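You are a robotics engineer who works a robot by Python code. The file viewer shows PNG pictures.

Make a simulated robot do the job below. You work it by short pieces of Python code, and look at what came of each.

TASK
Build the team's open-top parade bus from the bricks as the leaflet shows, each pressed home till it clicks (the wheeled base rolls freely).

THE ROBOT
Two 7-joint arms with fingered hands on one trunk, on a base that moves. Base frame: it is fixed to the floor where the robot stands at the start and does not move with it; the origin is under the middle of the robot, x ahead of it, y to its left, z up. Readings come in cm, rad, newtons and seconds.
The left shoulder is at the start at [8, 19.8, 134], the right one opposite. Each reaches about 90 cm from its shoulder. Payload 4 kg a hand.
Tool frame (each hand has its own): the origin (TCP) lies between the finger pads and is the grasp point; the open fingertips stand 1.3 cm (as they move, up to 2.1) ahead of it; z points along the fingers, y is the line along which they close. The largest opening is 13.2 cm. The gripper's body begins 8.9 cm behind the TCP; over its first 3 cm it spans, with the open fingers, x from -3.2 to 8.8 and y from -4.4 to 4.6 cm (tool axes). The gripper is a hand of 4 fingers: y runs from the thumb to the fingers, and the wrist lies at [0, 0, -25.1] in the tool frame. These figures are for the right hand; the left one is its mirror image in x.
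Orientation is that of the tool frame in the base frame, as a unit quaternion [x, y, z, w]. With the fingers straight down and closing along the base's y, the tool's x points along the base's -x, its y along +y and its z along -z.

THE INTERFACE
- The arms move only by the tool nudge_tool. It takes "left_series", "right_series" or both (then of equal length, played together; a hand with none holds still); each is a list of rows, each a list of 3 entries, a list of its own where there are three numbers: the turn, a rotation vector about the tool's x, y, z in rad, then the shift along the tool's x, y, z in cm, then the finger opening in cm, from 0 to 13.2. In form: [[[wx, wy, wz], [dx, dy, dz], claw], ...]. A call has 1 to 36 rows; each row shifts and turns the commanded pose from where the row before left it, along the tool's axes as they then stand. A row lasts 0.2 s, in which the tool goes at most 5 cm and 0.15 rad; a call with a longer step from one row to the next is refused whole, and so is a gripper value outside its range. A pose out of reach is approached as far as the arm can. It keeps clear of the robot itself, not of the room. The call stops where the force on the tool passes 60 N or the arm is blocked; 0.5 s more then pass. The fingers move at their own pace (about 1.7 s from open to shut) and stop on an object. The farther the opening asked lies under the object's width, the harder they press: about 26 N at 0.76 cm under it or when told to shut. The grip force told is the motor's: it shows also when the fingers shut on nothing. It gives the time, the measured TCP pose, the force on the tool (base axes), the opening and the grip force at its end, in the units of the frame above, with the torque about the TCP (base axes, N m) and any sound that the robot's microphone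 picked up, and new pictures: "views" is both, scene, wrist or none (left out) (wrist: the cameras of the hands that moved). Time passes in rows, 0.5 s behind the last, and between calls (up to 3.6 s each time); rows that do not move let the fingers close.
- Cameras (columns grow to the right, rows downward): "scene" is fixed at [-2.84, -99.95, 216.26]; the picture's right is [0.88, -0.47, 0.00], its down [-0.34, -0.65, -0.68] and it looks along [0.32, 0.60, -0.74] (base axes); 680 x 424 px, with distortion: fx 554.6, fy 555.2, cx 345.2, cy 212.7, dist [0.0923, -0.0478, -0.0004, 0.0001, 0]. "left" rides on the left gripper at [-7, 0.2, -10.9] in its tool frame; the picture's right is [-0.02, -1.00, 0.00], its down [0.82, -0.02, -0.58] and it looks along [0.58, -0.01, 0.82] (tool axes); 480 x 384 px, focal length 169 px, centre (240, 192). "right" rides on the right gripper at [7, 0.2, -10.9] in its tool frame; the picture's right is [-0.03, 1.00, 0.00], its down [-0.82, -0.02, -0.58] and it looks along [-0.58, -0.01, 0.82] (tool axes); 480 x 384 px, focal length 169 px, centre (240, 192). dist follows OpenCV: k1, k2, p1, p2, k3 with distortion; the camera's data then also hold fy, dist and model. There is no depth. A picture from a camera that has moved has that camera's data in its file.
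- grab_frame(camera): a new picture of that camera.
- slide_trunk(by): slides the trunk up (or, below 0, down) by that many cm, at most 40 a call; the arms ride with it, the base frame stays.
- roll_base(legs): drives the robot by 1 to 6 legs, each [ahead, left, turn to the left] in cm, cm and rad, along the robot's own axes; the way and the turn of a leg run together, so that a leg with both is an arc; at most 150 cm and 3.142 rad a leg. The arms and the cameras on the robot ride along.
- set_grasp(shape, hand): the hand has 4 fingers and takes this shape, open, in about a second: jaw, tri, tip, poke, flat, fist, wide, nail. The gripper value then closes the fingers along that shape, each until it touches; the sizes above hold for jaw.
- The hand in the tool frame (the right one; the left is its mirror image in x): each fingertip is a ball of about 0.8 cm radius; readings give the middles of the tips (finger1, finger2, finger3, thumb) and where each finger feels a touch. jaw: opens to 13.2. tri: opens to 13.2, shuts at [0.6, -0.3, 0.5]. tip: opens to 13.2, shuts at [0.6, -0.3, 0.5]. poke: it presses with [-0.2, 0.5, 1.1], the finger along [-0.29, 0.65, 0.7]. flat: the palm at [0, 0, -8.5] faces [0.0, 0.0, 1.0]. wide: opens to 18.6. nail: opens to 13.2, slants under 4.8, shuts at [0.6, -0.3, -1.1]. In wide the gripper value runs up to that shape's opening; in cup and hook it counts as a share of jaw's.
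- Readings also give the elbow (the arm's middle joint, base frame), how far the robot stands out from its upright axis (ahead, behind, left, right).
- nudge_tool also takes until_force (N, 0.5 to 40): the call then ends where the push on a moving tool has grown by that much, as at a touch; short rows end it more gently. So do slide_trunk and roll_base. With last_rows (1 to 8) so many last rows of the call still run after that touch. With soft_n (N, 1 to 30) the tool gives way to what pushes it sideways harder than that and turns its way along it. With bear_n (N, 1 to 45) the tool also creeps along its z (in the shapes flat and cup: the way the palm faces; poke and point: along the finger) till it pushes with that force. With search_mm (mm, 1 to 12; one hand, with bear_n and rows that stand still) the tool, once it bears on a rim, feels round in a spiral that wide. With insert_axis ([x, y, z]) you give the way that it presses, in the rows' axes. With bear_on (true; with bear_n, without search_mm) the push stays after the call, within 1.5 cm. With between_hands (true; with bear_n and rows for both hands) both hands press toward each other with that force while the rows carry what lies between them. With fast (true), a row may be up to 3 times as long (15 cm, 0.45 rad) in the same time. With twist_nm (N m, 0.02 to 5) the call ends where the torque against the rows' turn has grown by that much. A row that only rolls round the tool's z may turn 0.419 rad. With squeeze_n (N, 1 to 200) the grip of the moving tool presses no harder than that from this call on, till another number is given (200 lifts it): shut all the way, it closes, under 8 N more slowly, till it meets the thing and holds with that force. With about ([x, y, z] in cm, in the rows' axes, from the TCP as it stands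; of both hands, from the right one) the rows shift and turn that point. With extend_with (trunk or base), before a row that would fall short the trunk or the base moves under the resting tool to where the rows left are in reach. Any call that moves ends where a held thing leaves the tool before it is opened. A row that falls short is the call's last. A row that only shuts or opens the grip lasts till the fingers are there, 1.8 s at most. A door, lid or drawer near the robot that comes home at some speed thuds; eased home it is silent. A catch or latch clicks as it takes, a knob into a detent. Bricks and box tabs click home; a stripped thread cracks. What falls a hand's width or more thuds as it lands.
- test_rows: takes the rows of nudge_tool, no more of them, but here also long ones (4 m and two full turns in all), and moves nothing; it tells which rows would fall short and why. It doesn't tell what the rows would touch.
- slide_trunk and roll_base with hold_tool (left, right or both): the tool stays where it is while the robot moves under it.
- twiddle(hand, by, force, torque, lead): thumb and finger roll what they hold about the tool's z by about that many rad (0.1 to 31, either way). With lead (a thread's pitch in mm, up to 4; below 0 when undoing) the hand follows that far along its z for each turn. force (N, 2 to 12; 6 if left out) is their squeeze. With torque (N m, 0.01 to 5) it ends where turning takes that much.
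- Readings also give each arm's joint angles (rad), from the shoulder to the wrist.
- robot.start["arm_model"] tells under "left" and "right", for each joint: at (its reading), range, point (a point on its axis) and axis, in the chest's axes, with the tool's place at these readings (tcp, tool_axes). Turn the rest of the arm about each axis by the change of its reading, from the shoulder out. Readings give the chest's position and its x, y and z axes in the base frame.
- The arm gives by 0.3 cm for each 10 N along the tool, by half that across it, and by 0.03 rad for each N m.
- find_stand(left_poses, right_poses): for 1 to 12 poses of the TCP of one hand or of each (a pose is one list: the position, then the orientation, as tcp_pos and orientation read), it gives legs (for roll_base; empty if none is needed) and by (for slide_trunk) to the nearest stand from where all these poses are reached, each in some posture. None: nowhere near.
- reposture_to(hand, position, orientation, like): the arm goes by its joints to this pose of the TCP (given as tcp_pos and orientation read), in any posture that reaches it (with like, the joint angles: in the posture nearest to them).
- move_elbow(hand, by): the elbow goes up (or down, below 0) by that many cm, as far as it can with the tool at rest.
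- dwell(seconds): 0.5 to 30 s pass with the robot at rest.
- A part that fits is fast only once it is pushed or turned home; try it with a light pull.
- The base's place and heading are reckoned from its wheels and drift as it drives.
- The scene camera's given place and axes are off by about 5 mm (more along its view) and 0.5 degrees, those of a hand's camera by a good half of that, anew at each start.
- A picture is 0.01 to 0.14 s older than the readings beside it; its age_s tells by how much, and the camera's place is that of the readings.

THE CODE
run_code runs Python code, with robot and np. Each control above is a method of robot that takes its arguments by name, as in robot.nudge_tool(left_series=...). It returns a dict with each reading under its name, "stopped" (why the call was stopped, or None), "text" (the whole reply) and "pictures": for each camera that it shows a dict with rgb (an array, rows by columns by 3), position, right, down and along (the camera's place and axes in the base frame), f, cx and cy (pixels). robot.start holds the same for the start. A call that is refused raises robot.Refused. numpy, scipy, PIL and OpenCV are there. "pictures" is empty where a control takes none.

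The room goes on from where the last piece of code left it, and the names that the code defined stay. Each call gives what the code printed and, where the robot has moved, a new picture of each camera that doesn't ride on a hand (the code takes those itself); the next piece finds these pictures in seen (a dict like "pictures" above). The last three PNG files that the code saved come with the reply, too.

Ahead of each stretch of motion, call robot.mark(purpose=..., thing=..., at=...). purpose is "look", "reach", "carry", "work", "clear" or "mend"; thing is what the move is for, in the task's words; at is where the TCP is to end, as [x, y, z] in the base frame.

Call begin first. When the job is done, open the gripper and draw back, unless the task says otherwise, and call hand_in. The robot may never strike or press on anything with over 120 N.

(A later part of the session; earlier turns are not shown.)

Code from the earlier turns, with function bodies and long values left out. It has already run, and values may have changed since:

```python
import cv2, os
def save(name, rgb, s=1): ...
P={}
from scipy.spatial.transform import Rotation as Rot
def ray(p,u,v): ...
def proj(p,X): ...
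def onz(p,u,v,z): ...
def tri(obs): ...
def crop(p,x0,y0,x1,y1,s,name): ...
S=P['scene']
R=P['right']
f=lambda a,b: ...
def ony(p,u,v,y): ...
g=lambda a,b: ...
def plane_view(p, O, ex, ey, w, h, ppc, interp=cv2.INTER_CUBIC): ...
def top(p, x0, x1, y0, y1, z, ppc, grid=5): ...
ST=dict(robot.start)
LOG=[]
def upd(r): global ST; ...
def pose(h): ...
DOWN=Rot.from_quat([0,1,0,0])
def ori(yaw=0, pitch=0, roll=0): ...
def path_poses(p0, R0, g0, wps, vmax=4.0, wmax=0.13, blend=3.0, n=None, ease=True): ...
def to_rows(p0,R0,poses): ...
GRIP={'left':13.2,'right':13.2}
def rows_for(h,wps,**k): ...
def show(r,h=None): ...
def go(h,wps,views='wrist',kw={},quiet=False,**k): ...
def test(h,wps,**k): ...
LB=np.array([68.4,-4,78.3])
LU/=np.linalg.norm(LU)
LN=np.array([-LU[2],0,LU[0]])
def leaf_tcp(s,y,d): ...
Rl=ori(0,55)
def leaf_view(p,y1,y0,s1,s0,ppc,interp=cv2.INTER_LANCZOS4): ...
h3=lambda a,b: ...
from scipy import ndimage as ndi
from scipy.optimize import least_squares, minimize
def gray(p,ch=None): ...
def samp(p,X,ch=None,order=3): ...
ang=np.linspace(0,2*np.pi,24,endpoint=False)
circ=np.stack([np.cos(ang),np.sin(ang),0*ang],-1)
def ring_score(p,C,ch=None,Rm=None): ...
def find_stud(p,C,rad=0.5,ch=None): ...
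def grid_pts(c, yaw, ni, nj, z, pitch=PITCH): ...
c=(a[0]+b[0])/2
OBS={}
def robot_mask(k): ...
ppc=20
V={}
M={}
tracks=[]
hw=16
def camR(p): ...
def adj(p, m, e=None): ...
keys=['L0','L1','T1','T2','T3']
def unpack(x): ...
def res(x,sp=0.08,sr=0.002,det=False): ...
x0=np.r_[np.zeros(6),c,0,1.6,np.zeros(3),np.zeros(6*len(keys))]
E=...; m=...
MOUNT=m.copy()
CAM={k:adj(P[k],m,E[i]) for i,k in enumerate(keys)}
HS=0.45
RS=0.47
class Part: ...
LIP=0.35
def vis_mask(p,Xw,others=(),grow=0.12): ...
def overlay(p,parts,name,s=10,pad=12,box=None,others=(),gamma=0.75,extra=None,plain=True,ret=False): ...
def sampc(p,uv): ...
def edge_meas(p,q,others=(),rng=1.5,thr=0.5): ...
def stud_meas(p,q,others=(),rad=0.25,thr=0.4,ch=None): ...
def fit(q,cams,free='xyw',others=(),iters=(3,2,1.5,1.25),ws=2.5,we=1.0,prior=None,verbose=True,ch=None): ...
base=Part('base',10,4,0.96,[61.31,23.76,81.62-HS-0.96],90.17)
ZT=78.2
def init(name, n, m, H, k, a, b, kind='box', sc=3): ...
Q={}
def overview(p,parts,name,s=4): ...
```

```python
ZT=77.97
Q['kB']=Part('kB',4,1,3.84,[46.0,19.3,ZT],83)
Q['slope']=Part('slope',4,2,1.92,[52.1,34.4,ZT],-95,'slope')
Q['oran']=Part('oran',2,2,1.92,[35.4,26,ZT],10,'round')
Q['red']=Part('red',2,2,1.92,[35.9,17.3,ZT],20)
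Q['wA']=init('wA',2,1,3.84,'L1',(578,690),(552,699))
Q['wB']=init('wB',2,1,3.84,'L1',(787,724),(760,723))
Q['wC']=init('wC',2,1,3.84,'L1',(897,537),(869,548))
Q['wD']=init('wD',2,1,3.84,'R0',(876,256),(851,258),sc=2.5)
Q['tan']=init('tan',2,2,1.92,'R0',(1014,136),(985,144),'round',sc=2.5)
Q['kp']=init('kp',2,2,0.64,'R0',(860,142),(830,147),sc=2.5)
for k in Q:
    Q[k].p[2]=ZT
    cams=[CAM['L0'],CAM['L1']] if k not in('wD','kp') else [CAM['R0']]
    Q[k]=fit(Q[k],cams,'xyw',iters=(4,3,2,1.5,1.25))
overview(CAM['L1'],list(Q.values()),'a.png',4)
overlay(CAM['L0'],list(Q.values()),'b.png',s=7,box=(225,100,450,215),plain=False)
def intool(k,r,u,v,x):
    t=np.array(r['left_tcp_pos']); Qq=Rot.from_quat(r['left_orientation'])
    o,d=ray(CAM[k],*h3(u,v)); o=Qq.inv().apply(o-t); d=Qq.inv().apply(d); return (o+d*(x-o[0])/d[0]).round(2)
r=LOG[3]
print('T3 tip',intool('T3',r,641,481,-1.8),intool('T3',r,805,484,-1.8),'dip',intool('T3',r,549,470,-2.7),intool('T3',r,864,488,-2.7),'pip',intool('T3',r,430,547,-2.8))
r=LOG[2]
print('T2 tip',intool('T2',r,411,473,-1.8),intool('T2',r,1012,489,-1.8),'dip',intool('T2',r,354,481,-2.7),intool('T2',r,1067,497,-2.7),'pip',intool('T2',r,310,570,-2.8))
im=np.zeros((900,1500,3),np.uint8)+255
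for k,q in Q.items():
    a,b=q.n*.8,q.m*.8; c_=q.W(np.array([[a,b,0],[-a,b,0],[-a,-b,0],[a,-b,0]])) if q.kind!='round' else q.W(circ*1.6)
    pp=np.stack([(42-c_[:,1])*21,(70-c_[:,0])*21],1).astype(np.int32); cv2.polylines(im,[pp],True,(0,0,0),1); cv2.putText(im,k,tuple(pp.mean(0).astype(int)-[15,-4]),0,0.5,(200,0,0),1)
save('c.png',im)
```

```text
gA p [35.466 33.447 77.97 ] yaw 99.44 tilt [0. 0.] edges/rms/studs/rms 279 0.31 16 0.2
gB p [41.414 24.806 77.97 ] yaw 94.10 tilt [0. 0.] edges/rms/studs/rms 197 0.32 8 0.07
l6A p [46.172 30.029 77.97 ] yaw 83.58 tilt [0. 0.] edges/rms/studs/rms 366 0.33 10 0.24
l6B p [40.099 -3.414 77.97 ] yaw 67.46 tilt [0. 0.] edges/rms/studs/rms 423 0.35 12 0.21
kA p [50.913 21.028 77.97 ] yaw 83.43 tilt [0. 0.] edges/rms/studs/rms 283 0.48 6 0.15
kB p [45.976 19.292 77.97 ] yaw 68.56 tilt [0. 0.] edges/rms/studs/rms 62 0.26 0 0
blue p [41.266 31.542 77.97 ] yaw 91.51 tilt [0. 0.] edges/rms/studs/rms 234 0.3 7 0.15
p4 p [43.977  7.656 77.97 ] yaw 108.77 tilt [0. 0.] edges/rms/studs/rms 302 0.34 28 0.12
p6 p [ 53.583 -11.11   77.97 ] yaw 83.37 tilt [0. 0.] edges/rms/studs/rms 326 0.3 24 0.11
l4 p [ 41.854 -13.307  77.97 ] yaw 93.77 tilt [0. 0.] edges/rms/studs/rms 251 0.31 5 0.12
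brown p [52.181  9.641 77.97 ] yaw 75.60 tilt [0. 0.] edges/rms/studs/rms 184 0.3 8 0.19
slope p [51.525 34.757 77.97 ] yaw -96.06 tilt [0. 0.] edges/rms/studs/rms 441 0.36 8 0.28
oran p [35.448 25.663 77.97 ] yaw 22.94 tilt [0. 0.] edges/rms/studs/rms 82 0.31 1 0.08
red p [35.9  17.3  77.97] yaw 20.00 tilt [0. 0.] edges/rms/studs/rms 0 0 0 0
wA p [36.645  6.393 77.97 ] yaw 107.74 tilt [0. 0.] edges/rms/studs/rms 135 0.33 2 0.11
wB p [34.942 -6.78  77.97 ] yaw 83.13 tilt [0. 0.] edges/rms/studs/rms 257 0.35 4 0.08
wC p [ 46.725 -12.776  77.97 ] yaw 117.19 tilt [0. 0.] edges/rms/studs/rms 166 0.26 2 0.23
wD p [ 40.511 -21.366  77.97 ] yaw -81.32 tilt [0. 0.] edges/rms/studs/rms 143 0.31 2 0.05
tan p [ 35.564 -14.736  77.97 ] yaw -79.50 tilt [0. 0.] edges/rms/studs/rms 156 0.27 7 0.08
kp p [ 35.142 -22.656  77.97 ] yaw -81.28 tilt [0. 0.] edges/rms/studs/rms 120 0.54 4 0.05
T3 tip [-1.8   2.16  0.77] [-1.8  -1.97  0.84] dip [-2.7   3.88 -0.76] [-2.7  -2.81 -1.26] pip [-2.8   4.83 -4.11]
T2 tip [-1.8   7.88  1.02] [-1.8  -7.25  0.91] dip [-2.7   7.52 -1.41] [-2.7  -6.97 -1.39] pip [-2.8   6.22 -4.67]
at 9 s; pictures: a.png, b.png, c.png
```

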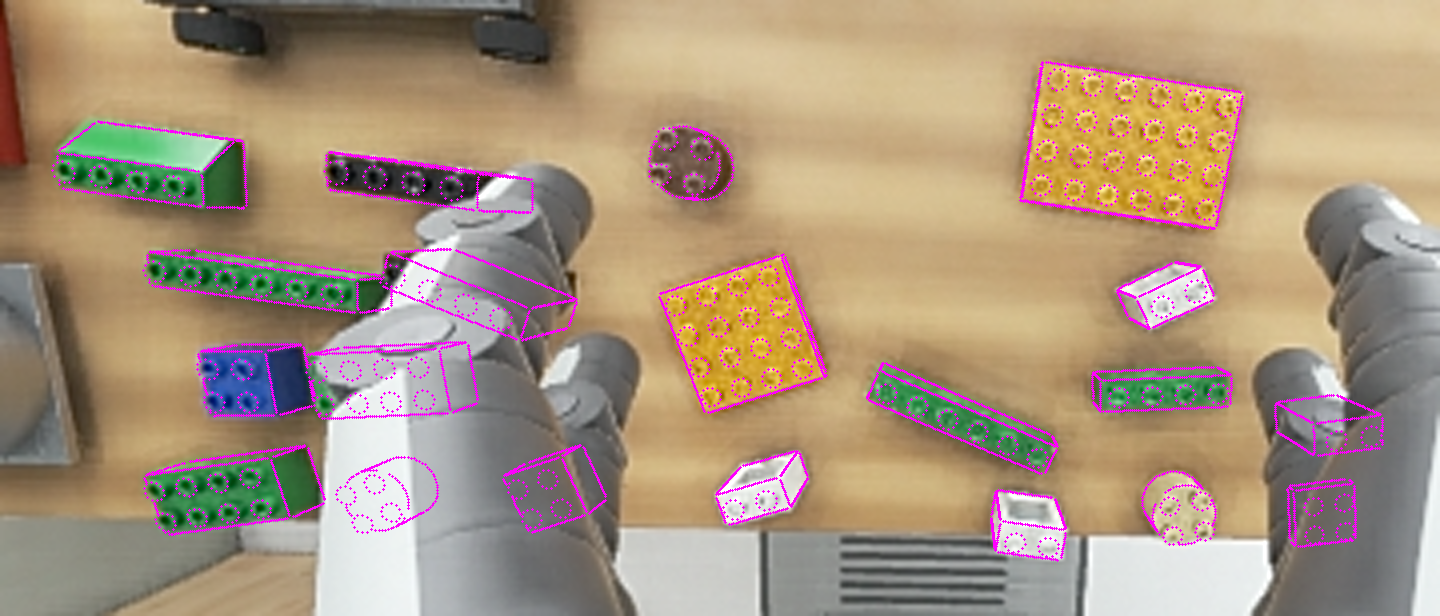

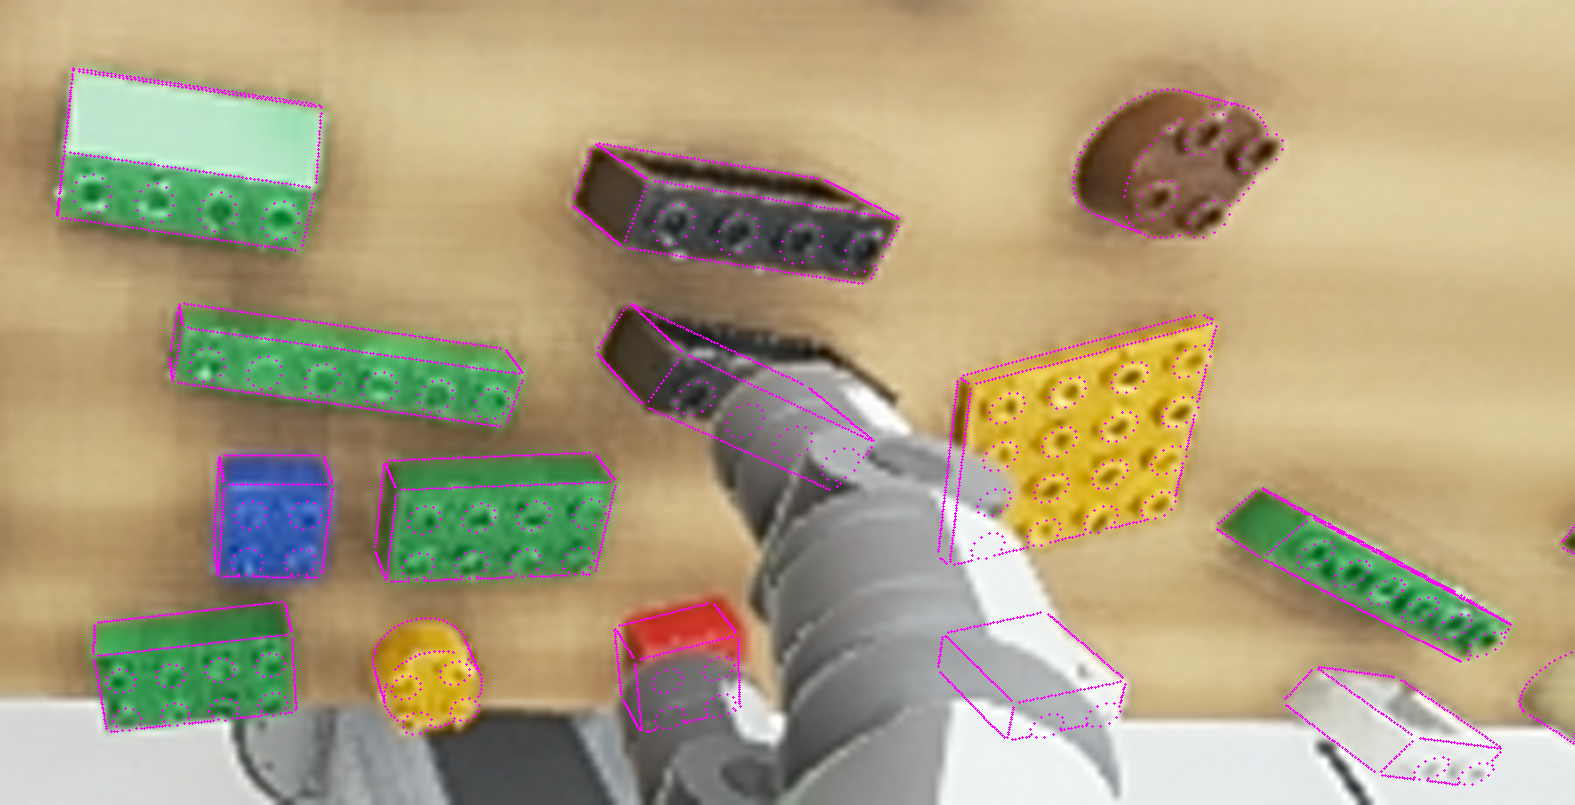

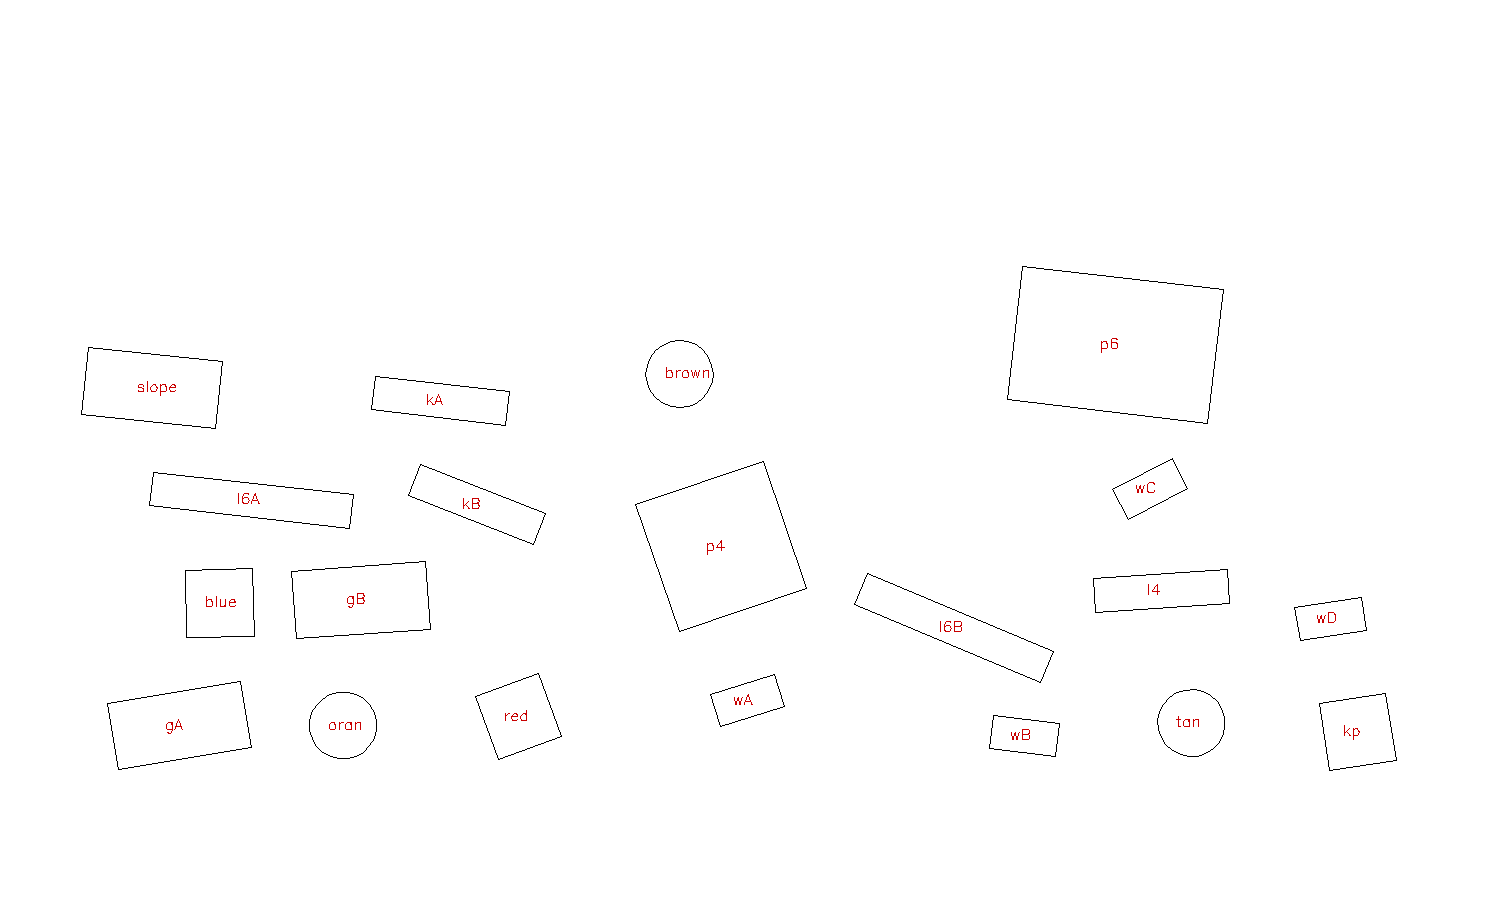

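```python
# camera in the tool frame: mean of the given data + fitted mount error
rs_=[robot.start]+LOG[:4]; Ls=[]
for k,r in zip(keys,rs_):
    Qq=Rot.from_quat(r['left_orientation']); Ls.append(Qq.inv()*Rot.from_matrix(camR(CAM[k])))
CR=Rot.concatenate(Ls).mean(); CP=np.array([-7.05,0.2,-10.88])+CR.apply(MOUNT[:3])
print(CP,CR.as_matrix().T.round(4))
def camat(rgb,p,Rr):
    Mx=(Rr*CR).as_matrix(); return dict(rgb=rgb,position=p+Rr.apply(CP),right=Mx[:,0],down=Mx[:,1],along=Mx[:,2],f=168.8,cx=240.,cy=192.)
def fingers(tips):
    out=[]
    for i,t in enumerate(tips):
        t=np.array(t,float); sg=1 if i<2 else -1; a=t[1]*sg
        if i==3: dy=2.85+(a-1.85)*0.78; py=4.3+(a-1.85)*0.3
        else: dy=3.55+(a-1.85)*0.66; py=4.55+(a-1.85)*0.26
        dz=t[2]-np.sqrt(max(2.4**2-(dy-a)**2,0.5)); pz=dz-np.sqrt(3.45**2-(py-dy)**2)
        out.append(np.array([t,[t[0],sg*dy,dz],[t[0],sg*py,pz],[t[0],sg*3.4,-9.3]]))
    return out
def jawtips(w): a=w/2+0.8; return [[-1.8,a,0.57],[1.8,a,0.57],[1.8,-a,0.57],[-1.8,-a,0.57]]
def spheres(F,n=8):
    C=[];Rr=[]
    for f_ in F:
        for k,(r0,r1) in enumerate([(0.8,0.85),(0.88,0.9),(1.0,1.05)]):
            for s_ in np.linspace(0,1,n): C.append(f_[k]+s_*(f_[k+1]-f_[k]));Rr.append(r0+s_*(r1-r0))
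    return np.array(C),np.array(Rr)
fib=np.array([[np.cos(2.399963*i)*np.sqrt(1-z*z),np.sin(2.399963*i)*np.sqrt(1-z*z),z] for i,z in enumerate(np.linspace(-1,1,150))])
def hand_mask(F,grow=0.12,s=1):
    c=camat(None,np.zeros(3),Rot.identity()); mk=np.ones((384*s,480*s),np.uint8)
    for C,r in zip(*spheres(F)):
        uv=(proj(c,C+(r+grow)*fib)+.5)*s-.5; cv2.fillConvexPoly(mk,cv2.convexHull(np.round(uv).astype(np.int32)),0)
    mk[290*s:]=0
    return mk
def draw_mask(rgb,F,box,s,name=None):
    mk=hand_mask(F,0,s); im=cv2.resize(rgb,None,fx=s,fy=s,interpolation=cv2.INTER_CUBIC)
    cs,_=cv2.findContours(1-mk,cv2.RETR_LIST,cv2.CHAIN_APPROX_NONE); cv2.drawContours(im,cs,-1,(255,0,255),1)
    im=im[box[1]*s:box[3]*s,box[0]*s:box[2]*s]
    if name: save(name,im)
    return im
draw_mask(P['T2']['rgb'],fingers(LOG[2]['left_fingertips']),(70,130,410,260),5,'a.png')
tp=[[-1.74,1.85,0.59],[1.81,1.8,0.62],[1.71,-1.81,0.61],[-1.79,-1.85,0.57]]
draw_mask(P['T3']['rgb'],fingers(tp),(110,130,370,260),6,'b.png')
def sdist(q,Xw):
    X=q.Lc(Xw)
    if q.kind=='round': d=np.stack([np.hypot(X[:,0],X[:,1])-1.6,np.abs(X[:,2]-q.H/2)-q.H/2],1)
    else: d=np.abs(X-[0,0,q.H/2])-[q.n*.8,q.m*.8,q.H/2]
    D=np.linalg.norm(np.maximum(d,0),axis=1)+np.minimum(d.max(1),0)
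    if q.kind=='slope': N,dd=q.planes(); D=np.maximum(D,X@N[-1]-dd[-1])
    for s_ in q.studs():
        d=np.stack([np.hypot(X[:,0]-s_[0],X[:,1]-s_[1])-RS,np.abs(X[:,2]-q.H-HS/2)-HS/2],1)
        D=np.minimum(D,np.linalg.norm(np.maximum(d,0),axis=1)+np.minimum(d.max(1),0))
    return D
def clearance(p,Rr,F,parts,up=(0,0.5,1,2,3)):
    C,r=spheres(F); Cw=np.concatenate([Rr.apply(C)+p+[0,0,u] for u in up]); r=np.tile(r,len(up))
    o={q.name:round(float((sdist(q,Cw)-r).min()),2) for q in parts if np.linalg.norm(q.p[:2]-p[:2])<16}
    return dict(sorted(o.items(),key=lambda t:t[1])[:4])
Q['kB']=Part('kB',4,1,3.84,[46.3,19.25,ZT],82); Q['red']=Part('red',2,2,1.92,[35.9,17.0,ZT],16)
for nm,yaws in [('gA',[-80.6,-260.6]),('gB',[-85.9,-265.9])]:
    for yw in yaws:
        for off in [0,0.5]:
            print(nm,yw,off,clearance(Q[nm].W([off,0.1,1.5+0.57]),ori(yw),fingers(jawtips(3.8)),Q.values()))
```

```text
[ -7.03989399   0.19703843 -10.99951344] [[-2.870e-02 -9.996e-01 -5.000e-04]
 [ 8.177e-01 -2.320e-02 -5.751e-01]
 [ 5.749e-01 -1.690e-02  8.181e-01]]
gA -80.6 0 {'blue': -0.0, 'gA': 0.2, 'gB': 3.55, 'oran': 3.67}
gA -80.6 0.5 {'blue': 0.07, 'gA': 0.2, 'gB': 4.05, 'oran': 4.15}
gA -260.6 0 {'blue': -0.0, 'gA': 0.2, 'gB': 3.55, 'oran': 3.67}
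gA -260.6 0.5 {'blue': 0.07, 'gA': 0.2, 'gB': 4.05, 'oran': 4.15}
gB -85.9 0 {'l6A': -0.16, 'kB': -0.04, 'oran': 0.18, 'gB': 0.2}
gB -85.9 0.5 {'l6A': -0.08, 'gB': 0.2, 'oran': 0.31, 'kB': 0.44}
gB -265.9 0 {'kB': -0.04, 'l6A': 0.1, 'oran': 0.18, 'gB': 0.2}
gB -265.9 0.5 {'l6A': 0.19, 'gB': 0.2, 'oran': 0.31, 'kB': 0.44}
at 9 s; pictures: a.png, b.png
```

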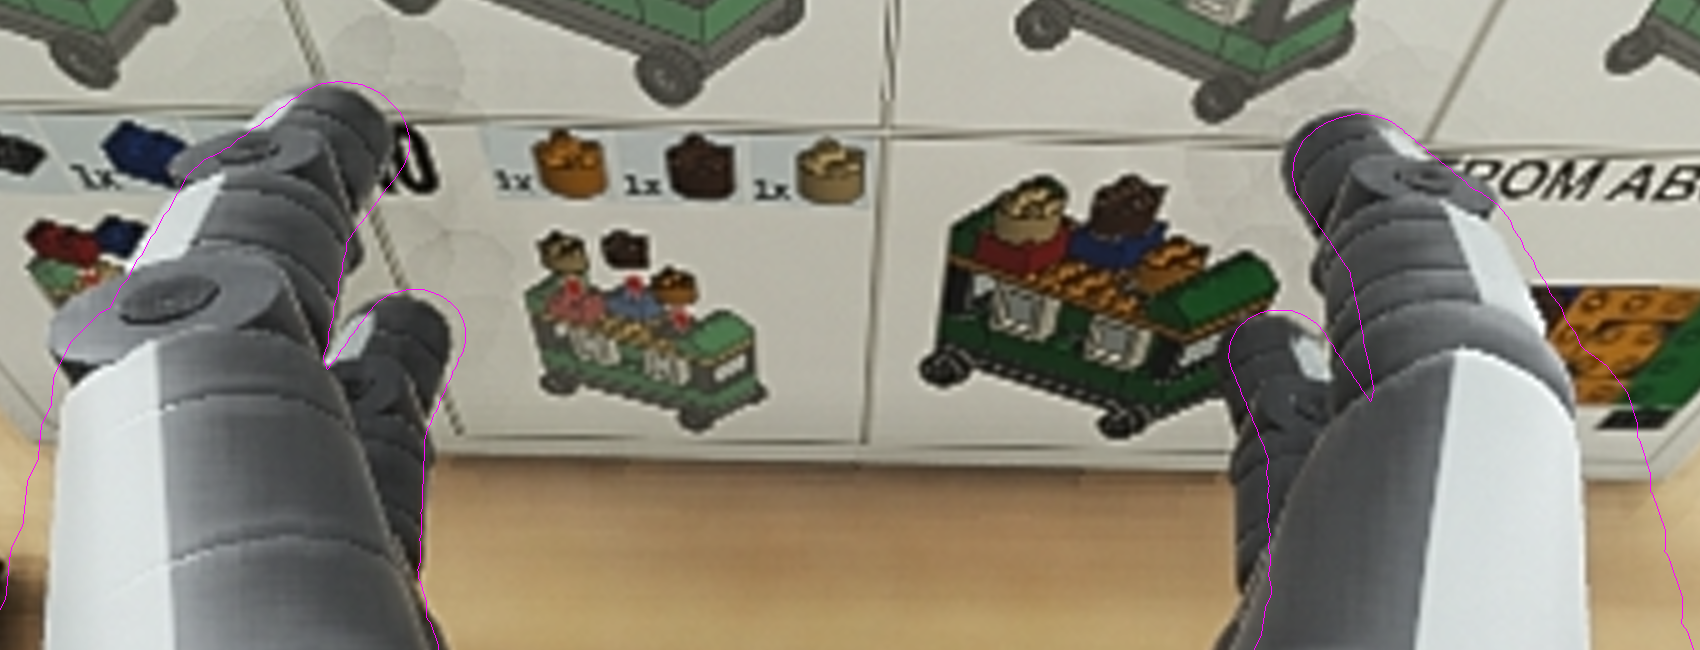

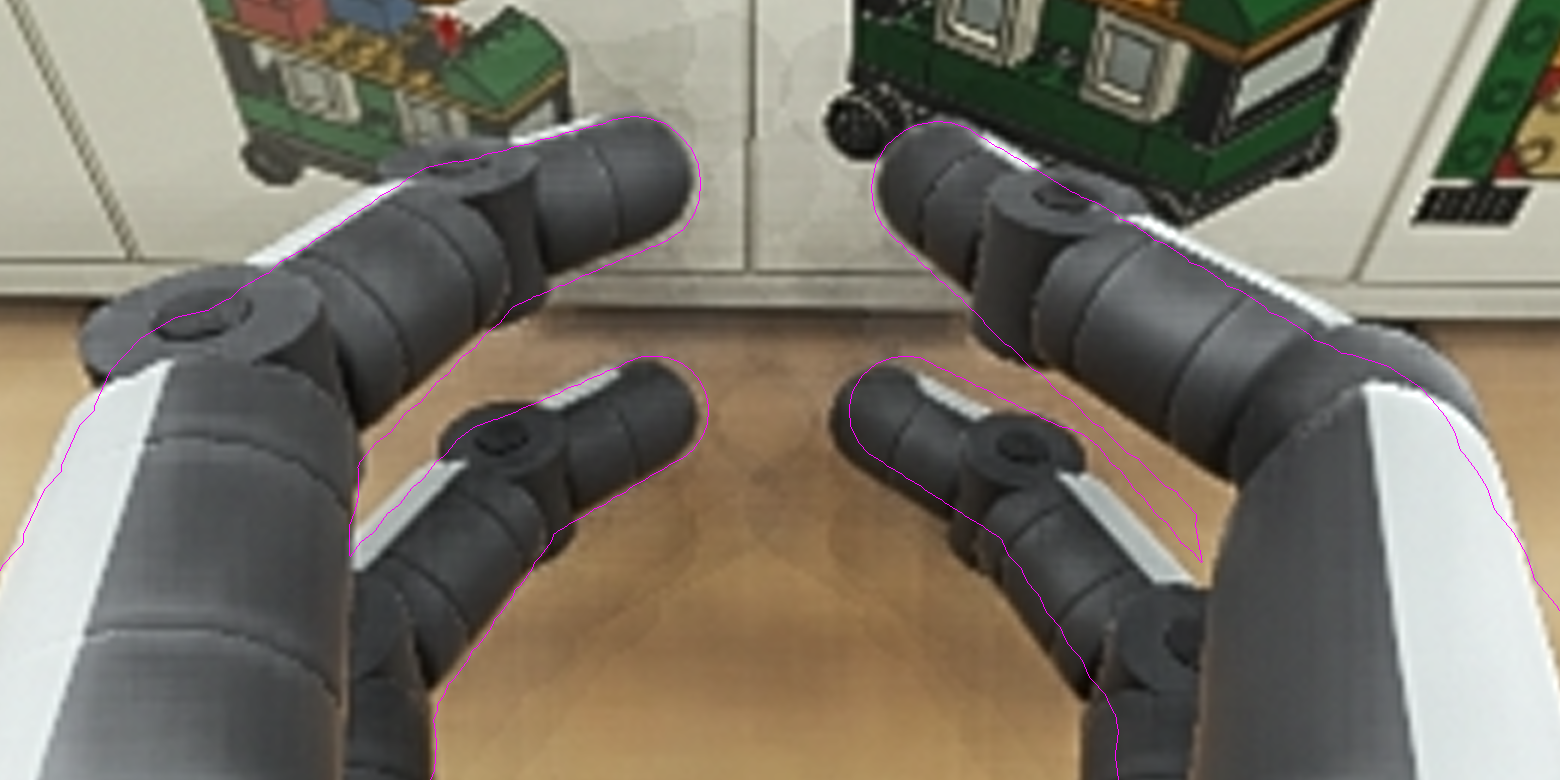

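```python
CP[1]=0.05
CMD={'left':(np.array([66.6,-5.04,82.36]),Rot.concatenate([Rl,pose('left')[1]]).mean()),'right':(np.array([43.58,-37.52,99.84]),DOWN)}
def rows_for(h,wps,grip=None,**k):
    p0,R0=CMD[h]
    for vm in [1,0.9,0.8,0.7,0.6]:
        kk=dict(k); kk['vmax']=k.get('vmax',4.0)*vm; kk['wmax']=k.get('wmax',0.135)*(0.5+vm/2)
        rows=to_rows(p0,R0,path_poses(p0,R0,GRIP[h],wps,**kk))
        if max(np.linalg.norm(r[1]) for r in rows)<4.95 and max(np.linalg.norm(r[0]) for r in rows)<0.149: break
    for i,r in enumerate(rows):
        r[2]=float(GRIP[h])
        if grip is not None:
            g_,i0=grip if isinstance(grip,tuple) else (grip,0)
            if i>=(i0 if i0>=0 else len(rows)+i0): r[2]=float(g_)
    return rows
def run_rows(h,rows,views=None,sync=0.0,quiet=False,**kw):
    a={h+'_series':rows}
    if views: a['views']=views
    r=upd(robot.nudge_tool(**a,**kw)); GRIP[h]=rows[-1][2]
    p,Rr=CMD[h]
    for w,d,_ in rows: p=p+Rr.apply(d); Rr=Rr*Rot.from_rotvec(w)
    pm,Rm=pose(h)
    if r['stopped'] or kw.get('bear_n'): 
        p=pm
        if (Rr.inv()*Rm).magnitude()>0.03: Rr=Rm
    elif sync:
        e=pm-p; er=(Rm*Rr.inv()).as_rotvec()
        if not quiet: print(' read-cmd',e.round(2),np.degrees(er).round(2))
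        k=1 if np.linalg.norm(e)>0.6 else sync
        p=p+k*e; Rr=Rot.from_rotvec(k*er)*Rr
    CMD[h]=(p,Rr)
    if not quiet: show(r,h)
    return r
def go(h,wps,views=None,kw={},sync=0.3,quiet=False,settle=0,**k):
    rows=rows_for(h,wps,**k)
    rows+=[[[0,0,0],[0,0,0],rows[-1][2]]]*settle
    chunks=[rows] if len(rows)<=36 else [rows[:len(rows)//2],rows[len(rows)//2:]]
    for i,c in enumerate(chunks):
        last=i==len(chunks)-1
        r=run_rows(h,c,views if last else None,sync if last else 0,quiet,**kw)
        if r['stopped']: break
    return r
def test(h,wps,**k):
    rows=rows_for(h,wps,**k); r=robot.test_rows(**{h+'_series':rows[:36]}); print(len(rows),'rows:',r['text'][:600]); return r['text'].startswith('every row')
NP=[0]
def look(tips=None):
    r=robot.grab_frame(camera='left'); c=camat(r['pictures']['left']['rgb'],*CMD['left'])
    c['tips']=tips or r.get('left_fingertips',ST['left_fingertips']); c['mask']=hand_mask(FING(c['tips'])); c['tool']=CMD['left']; c['given']=r['pictures']['left']
    NP[0]+=1; CAM['c%d'%NP[0]]=c; return c
FING=fingers
gA=Q['gA']; hov=gA.W([0.4,0.1,0])+[0,0,6.3]
W=[([57,1,90],ori(-12,38)),([38,30,89],ori(-75,3)),(hov,ori(gA.yaw-180))]
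if test('left',W):
    robot.mark(purpose='reach',thing='green 2x4 brick',at=list(gA.p+[0,0,2.07]))
    r=go('left',W,grip=3.9)
    c=look(); print(c['tips'])
    g2=fit(gA,[c],'xyzw'); g3=fit(gA,[c],'xyw'); bl=fit(Q['blue'],[c],'xyw')
    save('l.png',c['rgb'],3); overlay(c,[g3,bl],'a.png',s=7)
```

```text
17 rows: every row is in reach
left fingertips at the last pose, as now bent (base frame): [[37.5, 32.4, 83.6], [36.9, 35.9, 83.6], [33.5, 35.4, 83.6], [33.8, 31.8, 83.7]]
left pos [44.61, 19.94, 89.31] q [0.455, 0.88, -0.025, 0.138] F [-0.7, -0.1, 1.4] T [0.02, -0.02, 0.01] w 3.95 gf 0.0
 t 12.7 stopped stopped in row 13 (right hand): the arm was blocked; the commanded pose is now the measured one {"left joints allow a turn about the tool's z of": [4.363, -0.349], 'the left upper arm leant on something, up to 68 N': '', 'hardest press of base, trunk or arm so far': '65 N', 'stops so far': 1, 'stopped in row 13 (right hand)': 'the arm was blocked; the commanded pose is now the measured one'}
[[-1.8, 2.66, 0.49], [1.81, 2.74, 0.47], [1.85, -2.79, 0.4], [-1.79, -2.84, 0.57]]
gA p [35.238 33.492 77.545] yaw 98.94 tilt [0. 0.] edges/rms/studs/rms 192 0.26 8 0.23
gA p [35.438 33.204 77.97 ] yaw 99.00 tilt [0. 0.] edges/rms/studs/rms 189 0.33 8 0.08
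blue p [41.192 31.311 77.97 ] yaw 88.93 tilt [0. 0.] edges/rms/studs/rms 128 0.32 4 0.08
at 13 s; hardest press of base, trunk or arm so far: 65 N; pictures: scene, l.png, a.png
```

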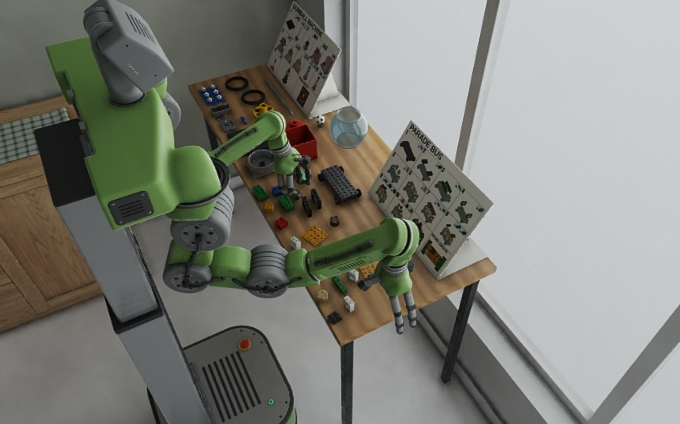

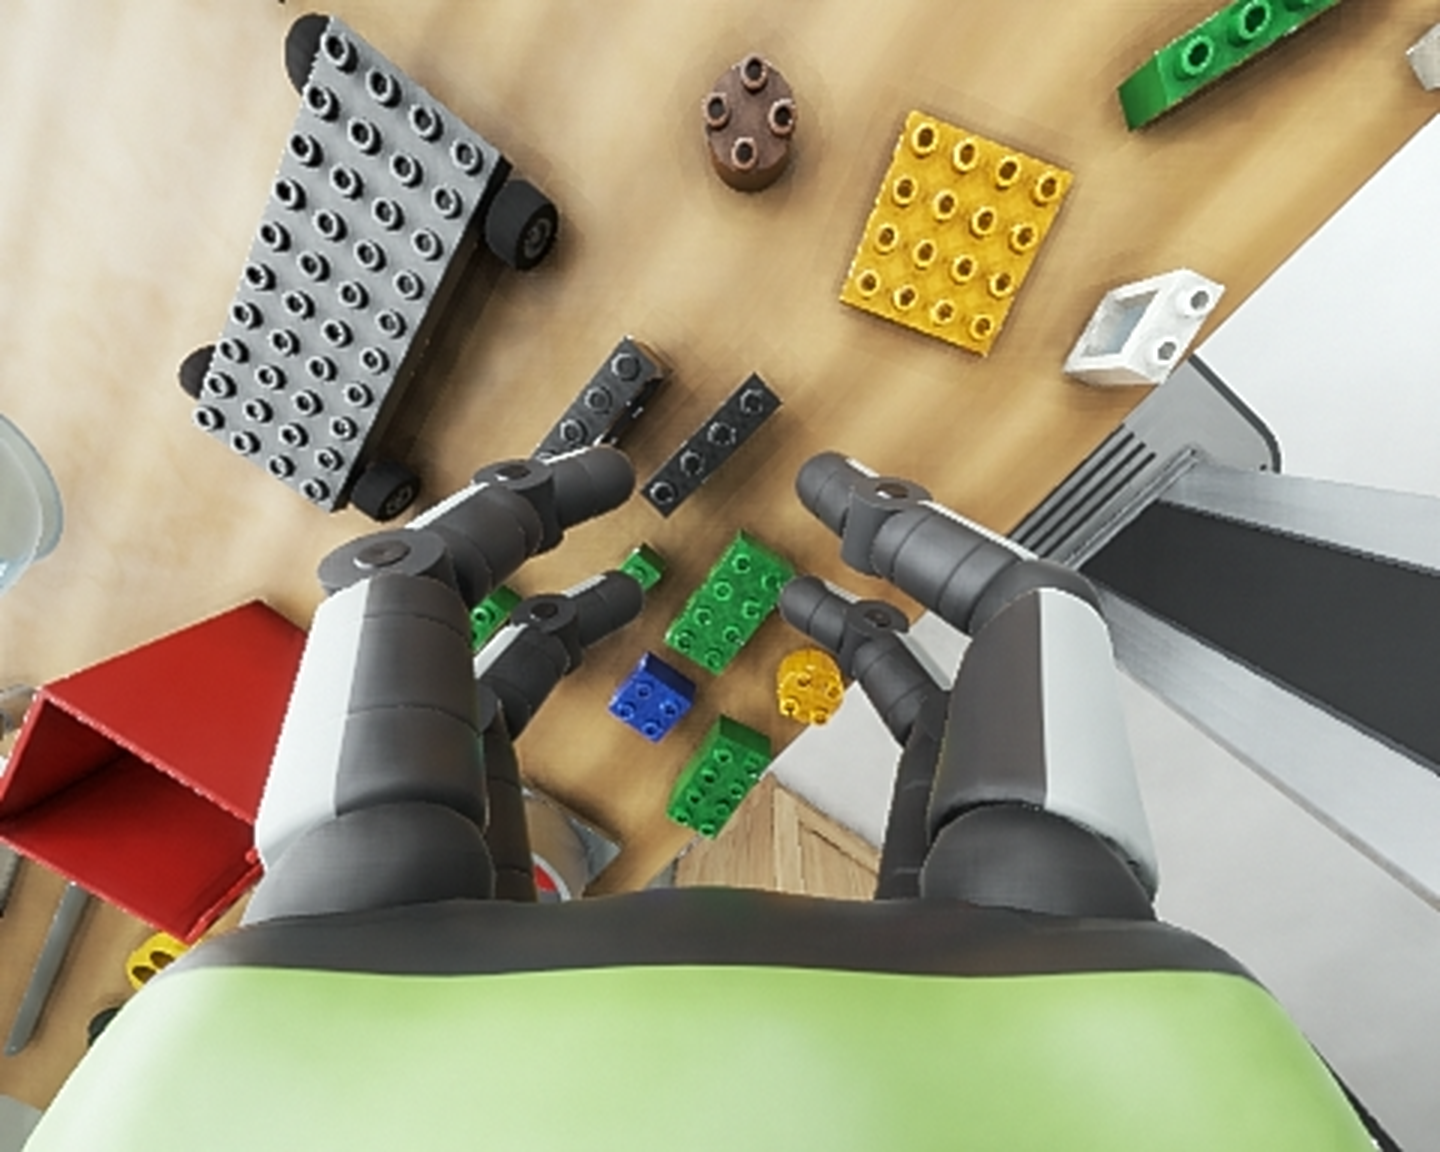

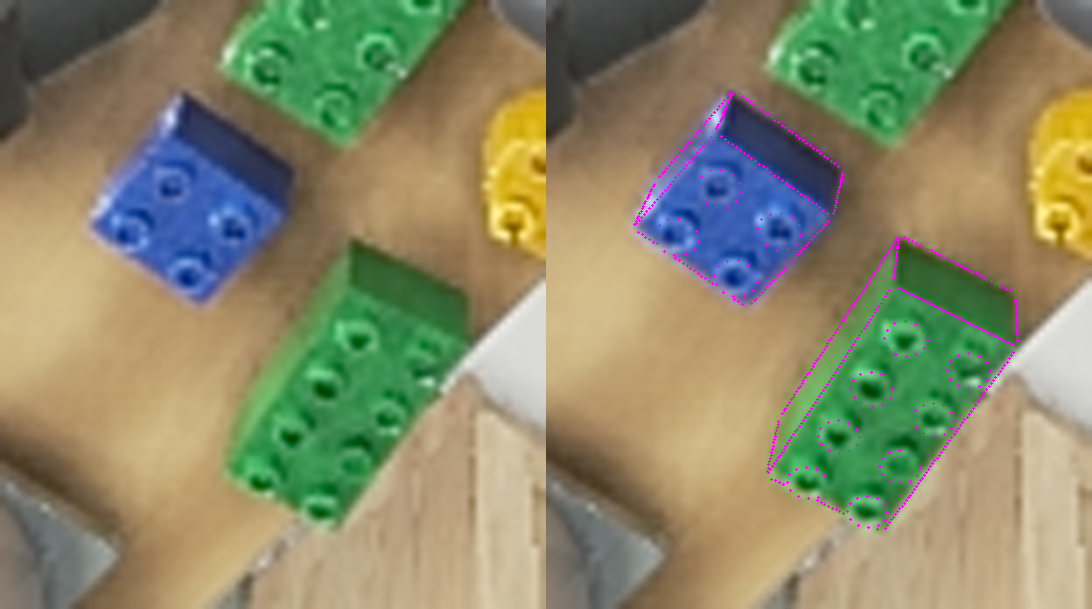

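```python
print(LOG[-1]['text'])
for r in [robot.start]+LOG: print(r['left_joint angles'],r['left_elbow'],r['chest position'],r['right_joint angles'])
AM=robot.start['arm_model']
def fk(h,q,chest=None):
    a=AM[h]; pts=np.array(a['point']+[a['tcp']],float); ax=np.array(a['axis'],float); Rt=np.array(a['tool_axes']).T
    for i in range(7):
        Rr=Rot.from_rotvec(ax[i]/np.linalg.norm(ax[i])*(q[i]-a['at'][i]))
        pts[i+1:]=Rr.apply(pts[i+1:]-pts[i])+pts[i]; ax[i+1:]=Rr.apply(ax[i+1:]) if i<6 else ax[i+1:]; Rt=Rr.as_matrix()@Rt
    c=np.array(ST['chest position'] if chest is None else chest); A=np.array(ST['chest axes']).T
    return pts@A.T+c, A@Rt, ax@A.T
print(fk('left',ST['left_joint angles'])[0].round(1))
crop(seen['scene'],30,0,330,330,4,'s.png')
```

```text
t: 12.7
left_tcp_pos: [44.61, 19.94, 89.31]
left_orientation: [0.455, 0.88, -0.025, 0.138]
left_contact_force: [-0.7, -0.1, 1.4]
left_torque: [0.02, -0.02, 0.01]
left_gripper_width: 3.95
left_grasp_force: 0.0
left_shape: jaw
left_fingertips: [[-1.8, 2.66, 0.49], [1.81, 2.74, 0.47], [1.85, -2.79, 0.4], [-1.79, -2.84, 0.57]]
left_joint angles: [0.147, -0.785, 1.407, 1.182, 0.841, -1.955, 1.134]
left_elbow: [8.84, 19.91, 110.22]
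right_tcp_pos: [43.5, -37.43, 99.9]
right_orientation: [0.001, 1.0, 0.0, -0.001]
right_contact_force: [0.2, 0.4, -0.4]
right_torque: [0.02, 0.02, -0.02]
right_gripper_width: 13.2
right_grasp_force: 0.1
right_shape: jaw
right_fingertips: [[1.83, 7.44, 0.58], [-1.81, 7.37, 0.54], [-1.81, -7.42, 0.49], [1.77, -7.41, 0.56]]
right_joint angles: [0.463, -0.354, 1.494, 0.918, 1.862, 2.845, -0.171]
right_elbow: [17.67, -24.63, 113.8]
left joints allow a turn about the tool's z of: [4.363, -0.349]
the left upper arm leant on something, up to 68 N
trunk travel left (down, up): [-74.4, 9.6]
robot x, y, heading: [0.11, 0.04, -0.002]
stands out: [50.5, 27.5, 30.5, 45.7]
chest position: [0.18, -0.11, 133.59]
chest axes: [[1.0, 0.0, -0.0014], [0.0, 1.0, 0.0005], [0.0014, -0.0005, 1.0]]
hardest press of base, trunk or arm so far: 65 N
stops so far: 1
stopped in row 13 (right hand): the arm was blocked; the commanded pose is now the measured one
[0.374, -0.019, 1.395, 0.562, 0.995, -2.513, 2.19] [23.54, 25.91, 117.65] [0.19, -0.09, 134.08] [0.464, -0.353, 1.464, 0.942, 1.874, 2.831, -0.161]
[-0.663, -0.539, 1.534, 0.979, 0.387, -1.983, 2.826] [13.78, 15.38, 113.09] [0.22, -0.13, 133.74] [0.463, -0.353, 1.478, 0.929, 1.868, 2.838, -0.166]
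[-0.485, 0.232, 0.799, 0.642, -0.274, -0.988, 2.506] [25.77, 10.27, 111.57] [0.29, -0.28, 133.43] [0.463, -0.36, 1.497, 0.92, 1.861, 2.845, -0.173]
[-0.522, 0.138, 0.688, 0.686, -0.436, -0.852, 2.639] [22.52, 11.28, 108.35] [0.26, -0.27, 133.44] [0.463, -0.358, 1.496, 0.918, 1.862, 2.845, -0.171]
[-0.576, 0.148, 0.546, 0.681, -0.609, -0.773, 2.81] [21.47, 11.16, 106.42] [0.25, -0.27, 133.44] [0.463, -0.356, 1.496, 0.918, 1.861, 2.845, -0.171]
[0.147, -0.785, 1.407, 1.182, 0.841, -1.955, 1.134] [8.84, 19.91, 110.22] [0.18, -0.11, 133.59] [0.463, -0.354, 1.494, 0.918, 1.862, 2.845, -0.171]
[[  7.9  19.6 143.6]
 [  7.9  19.6 133.6]
 [ -3.8  17.9 121.7]
 [  8.8  19.8 110.2]
 [ 19.   21.3 108.9]
 [ 38.9  24.2 113.8]
 [ 40.5  23.1 107. ]
 [ 44.6  20.   89.6]]
at 13 s; hardest press of base, trunk or arm so far: 65 N; pictures: s.png
```

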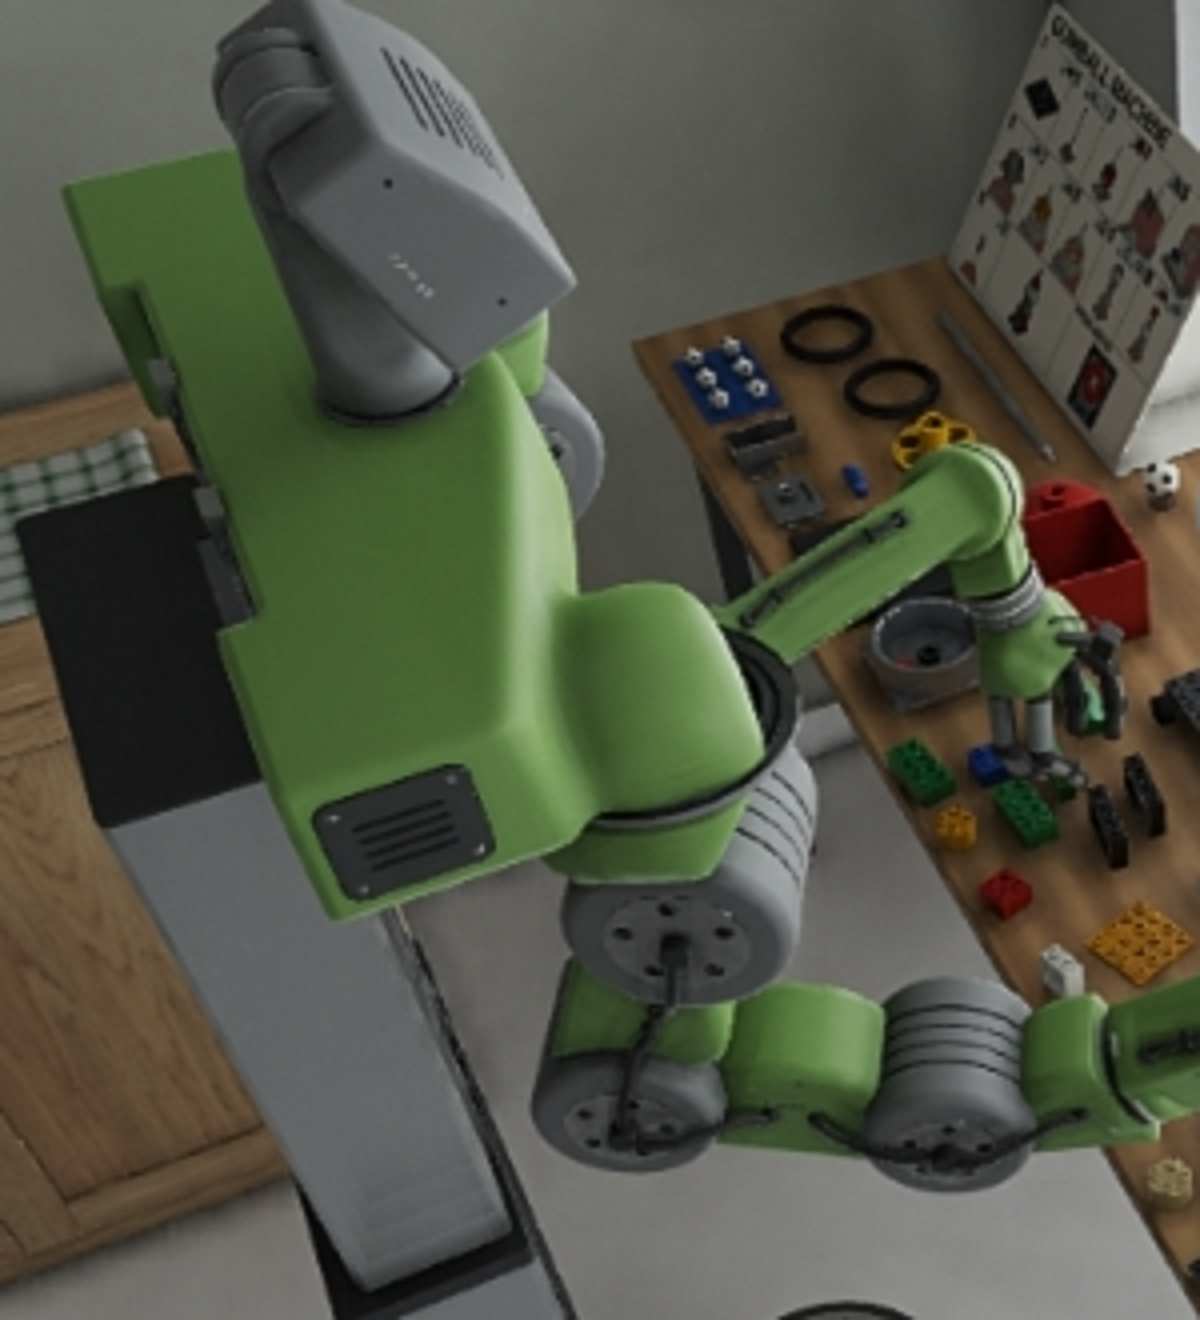

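```python
cs=lambda a,b:(30+a/4-.5,b/4-.5)
from scipy.optimize import brentq
fz=lambda z: onz(S,*cs(20,520),z)[1]+onz(S,*cs(110,828),z)[1]
z=brentq(fz,80,190); print(z,[onz(S,*cs(*q),z).round(1) for q in [(20,520),(110,828),(195,477),(260,778)]])
print('front right edge',[ony(S,*cs(*q),-8).round(1) for q in [(385,920),(510,1235)]])
print([ (zz,onz(CAM['L1'],*h3(616,792),zz).round(1),onz(CAM['L1'],*h3(769,797),zz).round(1)) for zz in (30,35,40)])
for W in [[([38,30,89],ori(-75,3)),(hov,ori(gA.yaw-180))]]:
    rows=rows_for('left',W); r=robot.test_rows(left_series=rows); print({k:v for k,v in r.items() if k not in('pictures',)})
print(robot.find_stand(left_poses=[[35.4,33.8,80,*ori(-80).as_quat()],[61.3,30,83,*ori(0).as_quat()],[35,-22,80,*ori(-90).as_quat()],[53.6,-11,79.3,*ori(-90).as_quat()]]))
a=AM['right']; print(fk('right',ST['right_joint angles'])[0].round(1))
overlay_pts=fk('right',ST['right_joint angles'])[0]
im=cv2.resize(seen['scene']['rgb'],None,fx=3,fy=3,interpolation=cv2.INTER_CUBIC)
for h in ['left','right']:
    for u,v in proj(S,fk(h,ST[h+'_joint angles'])[0]): cv2.circle(im,(int(u*3),int(v*3)),5,(255,0,255) if h=='left' else (255,0,0),-1)
save('s.png',im[:1100,:1400])
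```

```text
140.92706544114327 [array([-16.5,  12.5, 140.9]), array([-16.1, -12.5, 140.9]), array([ -7.9,  12.2, 140.9]), array([ -9.6, -12.4, 140.9])]
front right edge [array([ -7.4,  -8. , 125.2]), array([-8.1, -8. , 95.1])]
[(30, array([-4. , 13.6, 30. ]), array([ -4.5, -13.6,  30. ])), (35, array([-0.8, 12.6, 35. ]), array([ -1.2, -12.9,  35. ])), (40, array([ 2.5, 11.6, 40. ]), array([  2.1, -12.3,  40. ]))]
{'stopped': None, 'text': 'every row is in reach\nleft fingertips at the last pose, as now bent (base frame): [[38.3, 32.6, 83.8], [37.7, 36.1, 83.8], [32.4, 35.2, 83.7], [32.9, 31.6, 83.7]]', 'every row is in reach': '', 'left fingertips at the last pose, as now bent (base frame)': [[38.3, 32.6, 83.8], [37.7, 36.1, 83.8], [32.4, 35.2, 83.7], [32.9, 31.6, 83.7]]}
{'stopped': None, 'text': 'legs: [[7.5, -7.5, 0.0]]\nby: -10.0', 'legs': [[7.5, -7.5, 0.0]], 'by': -10.0, 'pictures': {}}
[[  7.9 -19.9 143.6]
 [  7.9 -19.9 133.6]
 [  2.7 -17.3 117.8]
 [ 17.7 -24.7 114.1]
 [ 26.9 -29.4 115.5]
 [ 43.3 -37.6 125.2]
 [ 43.3 -37.5 118.2]
 [ 43.4 -37.5 100.1]]
at 13 s; hardest press of base, trunk or arm so far: 65 N; pictures: scene, s.png
```

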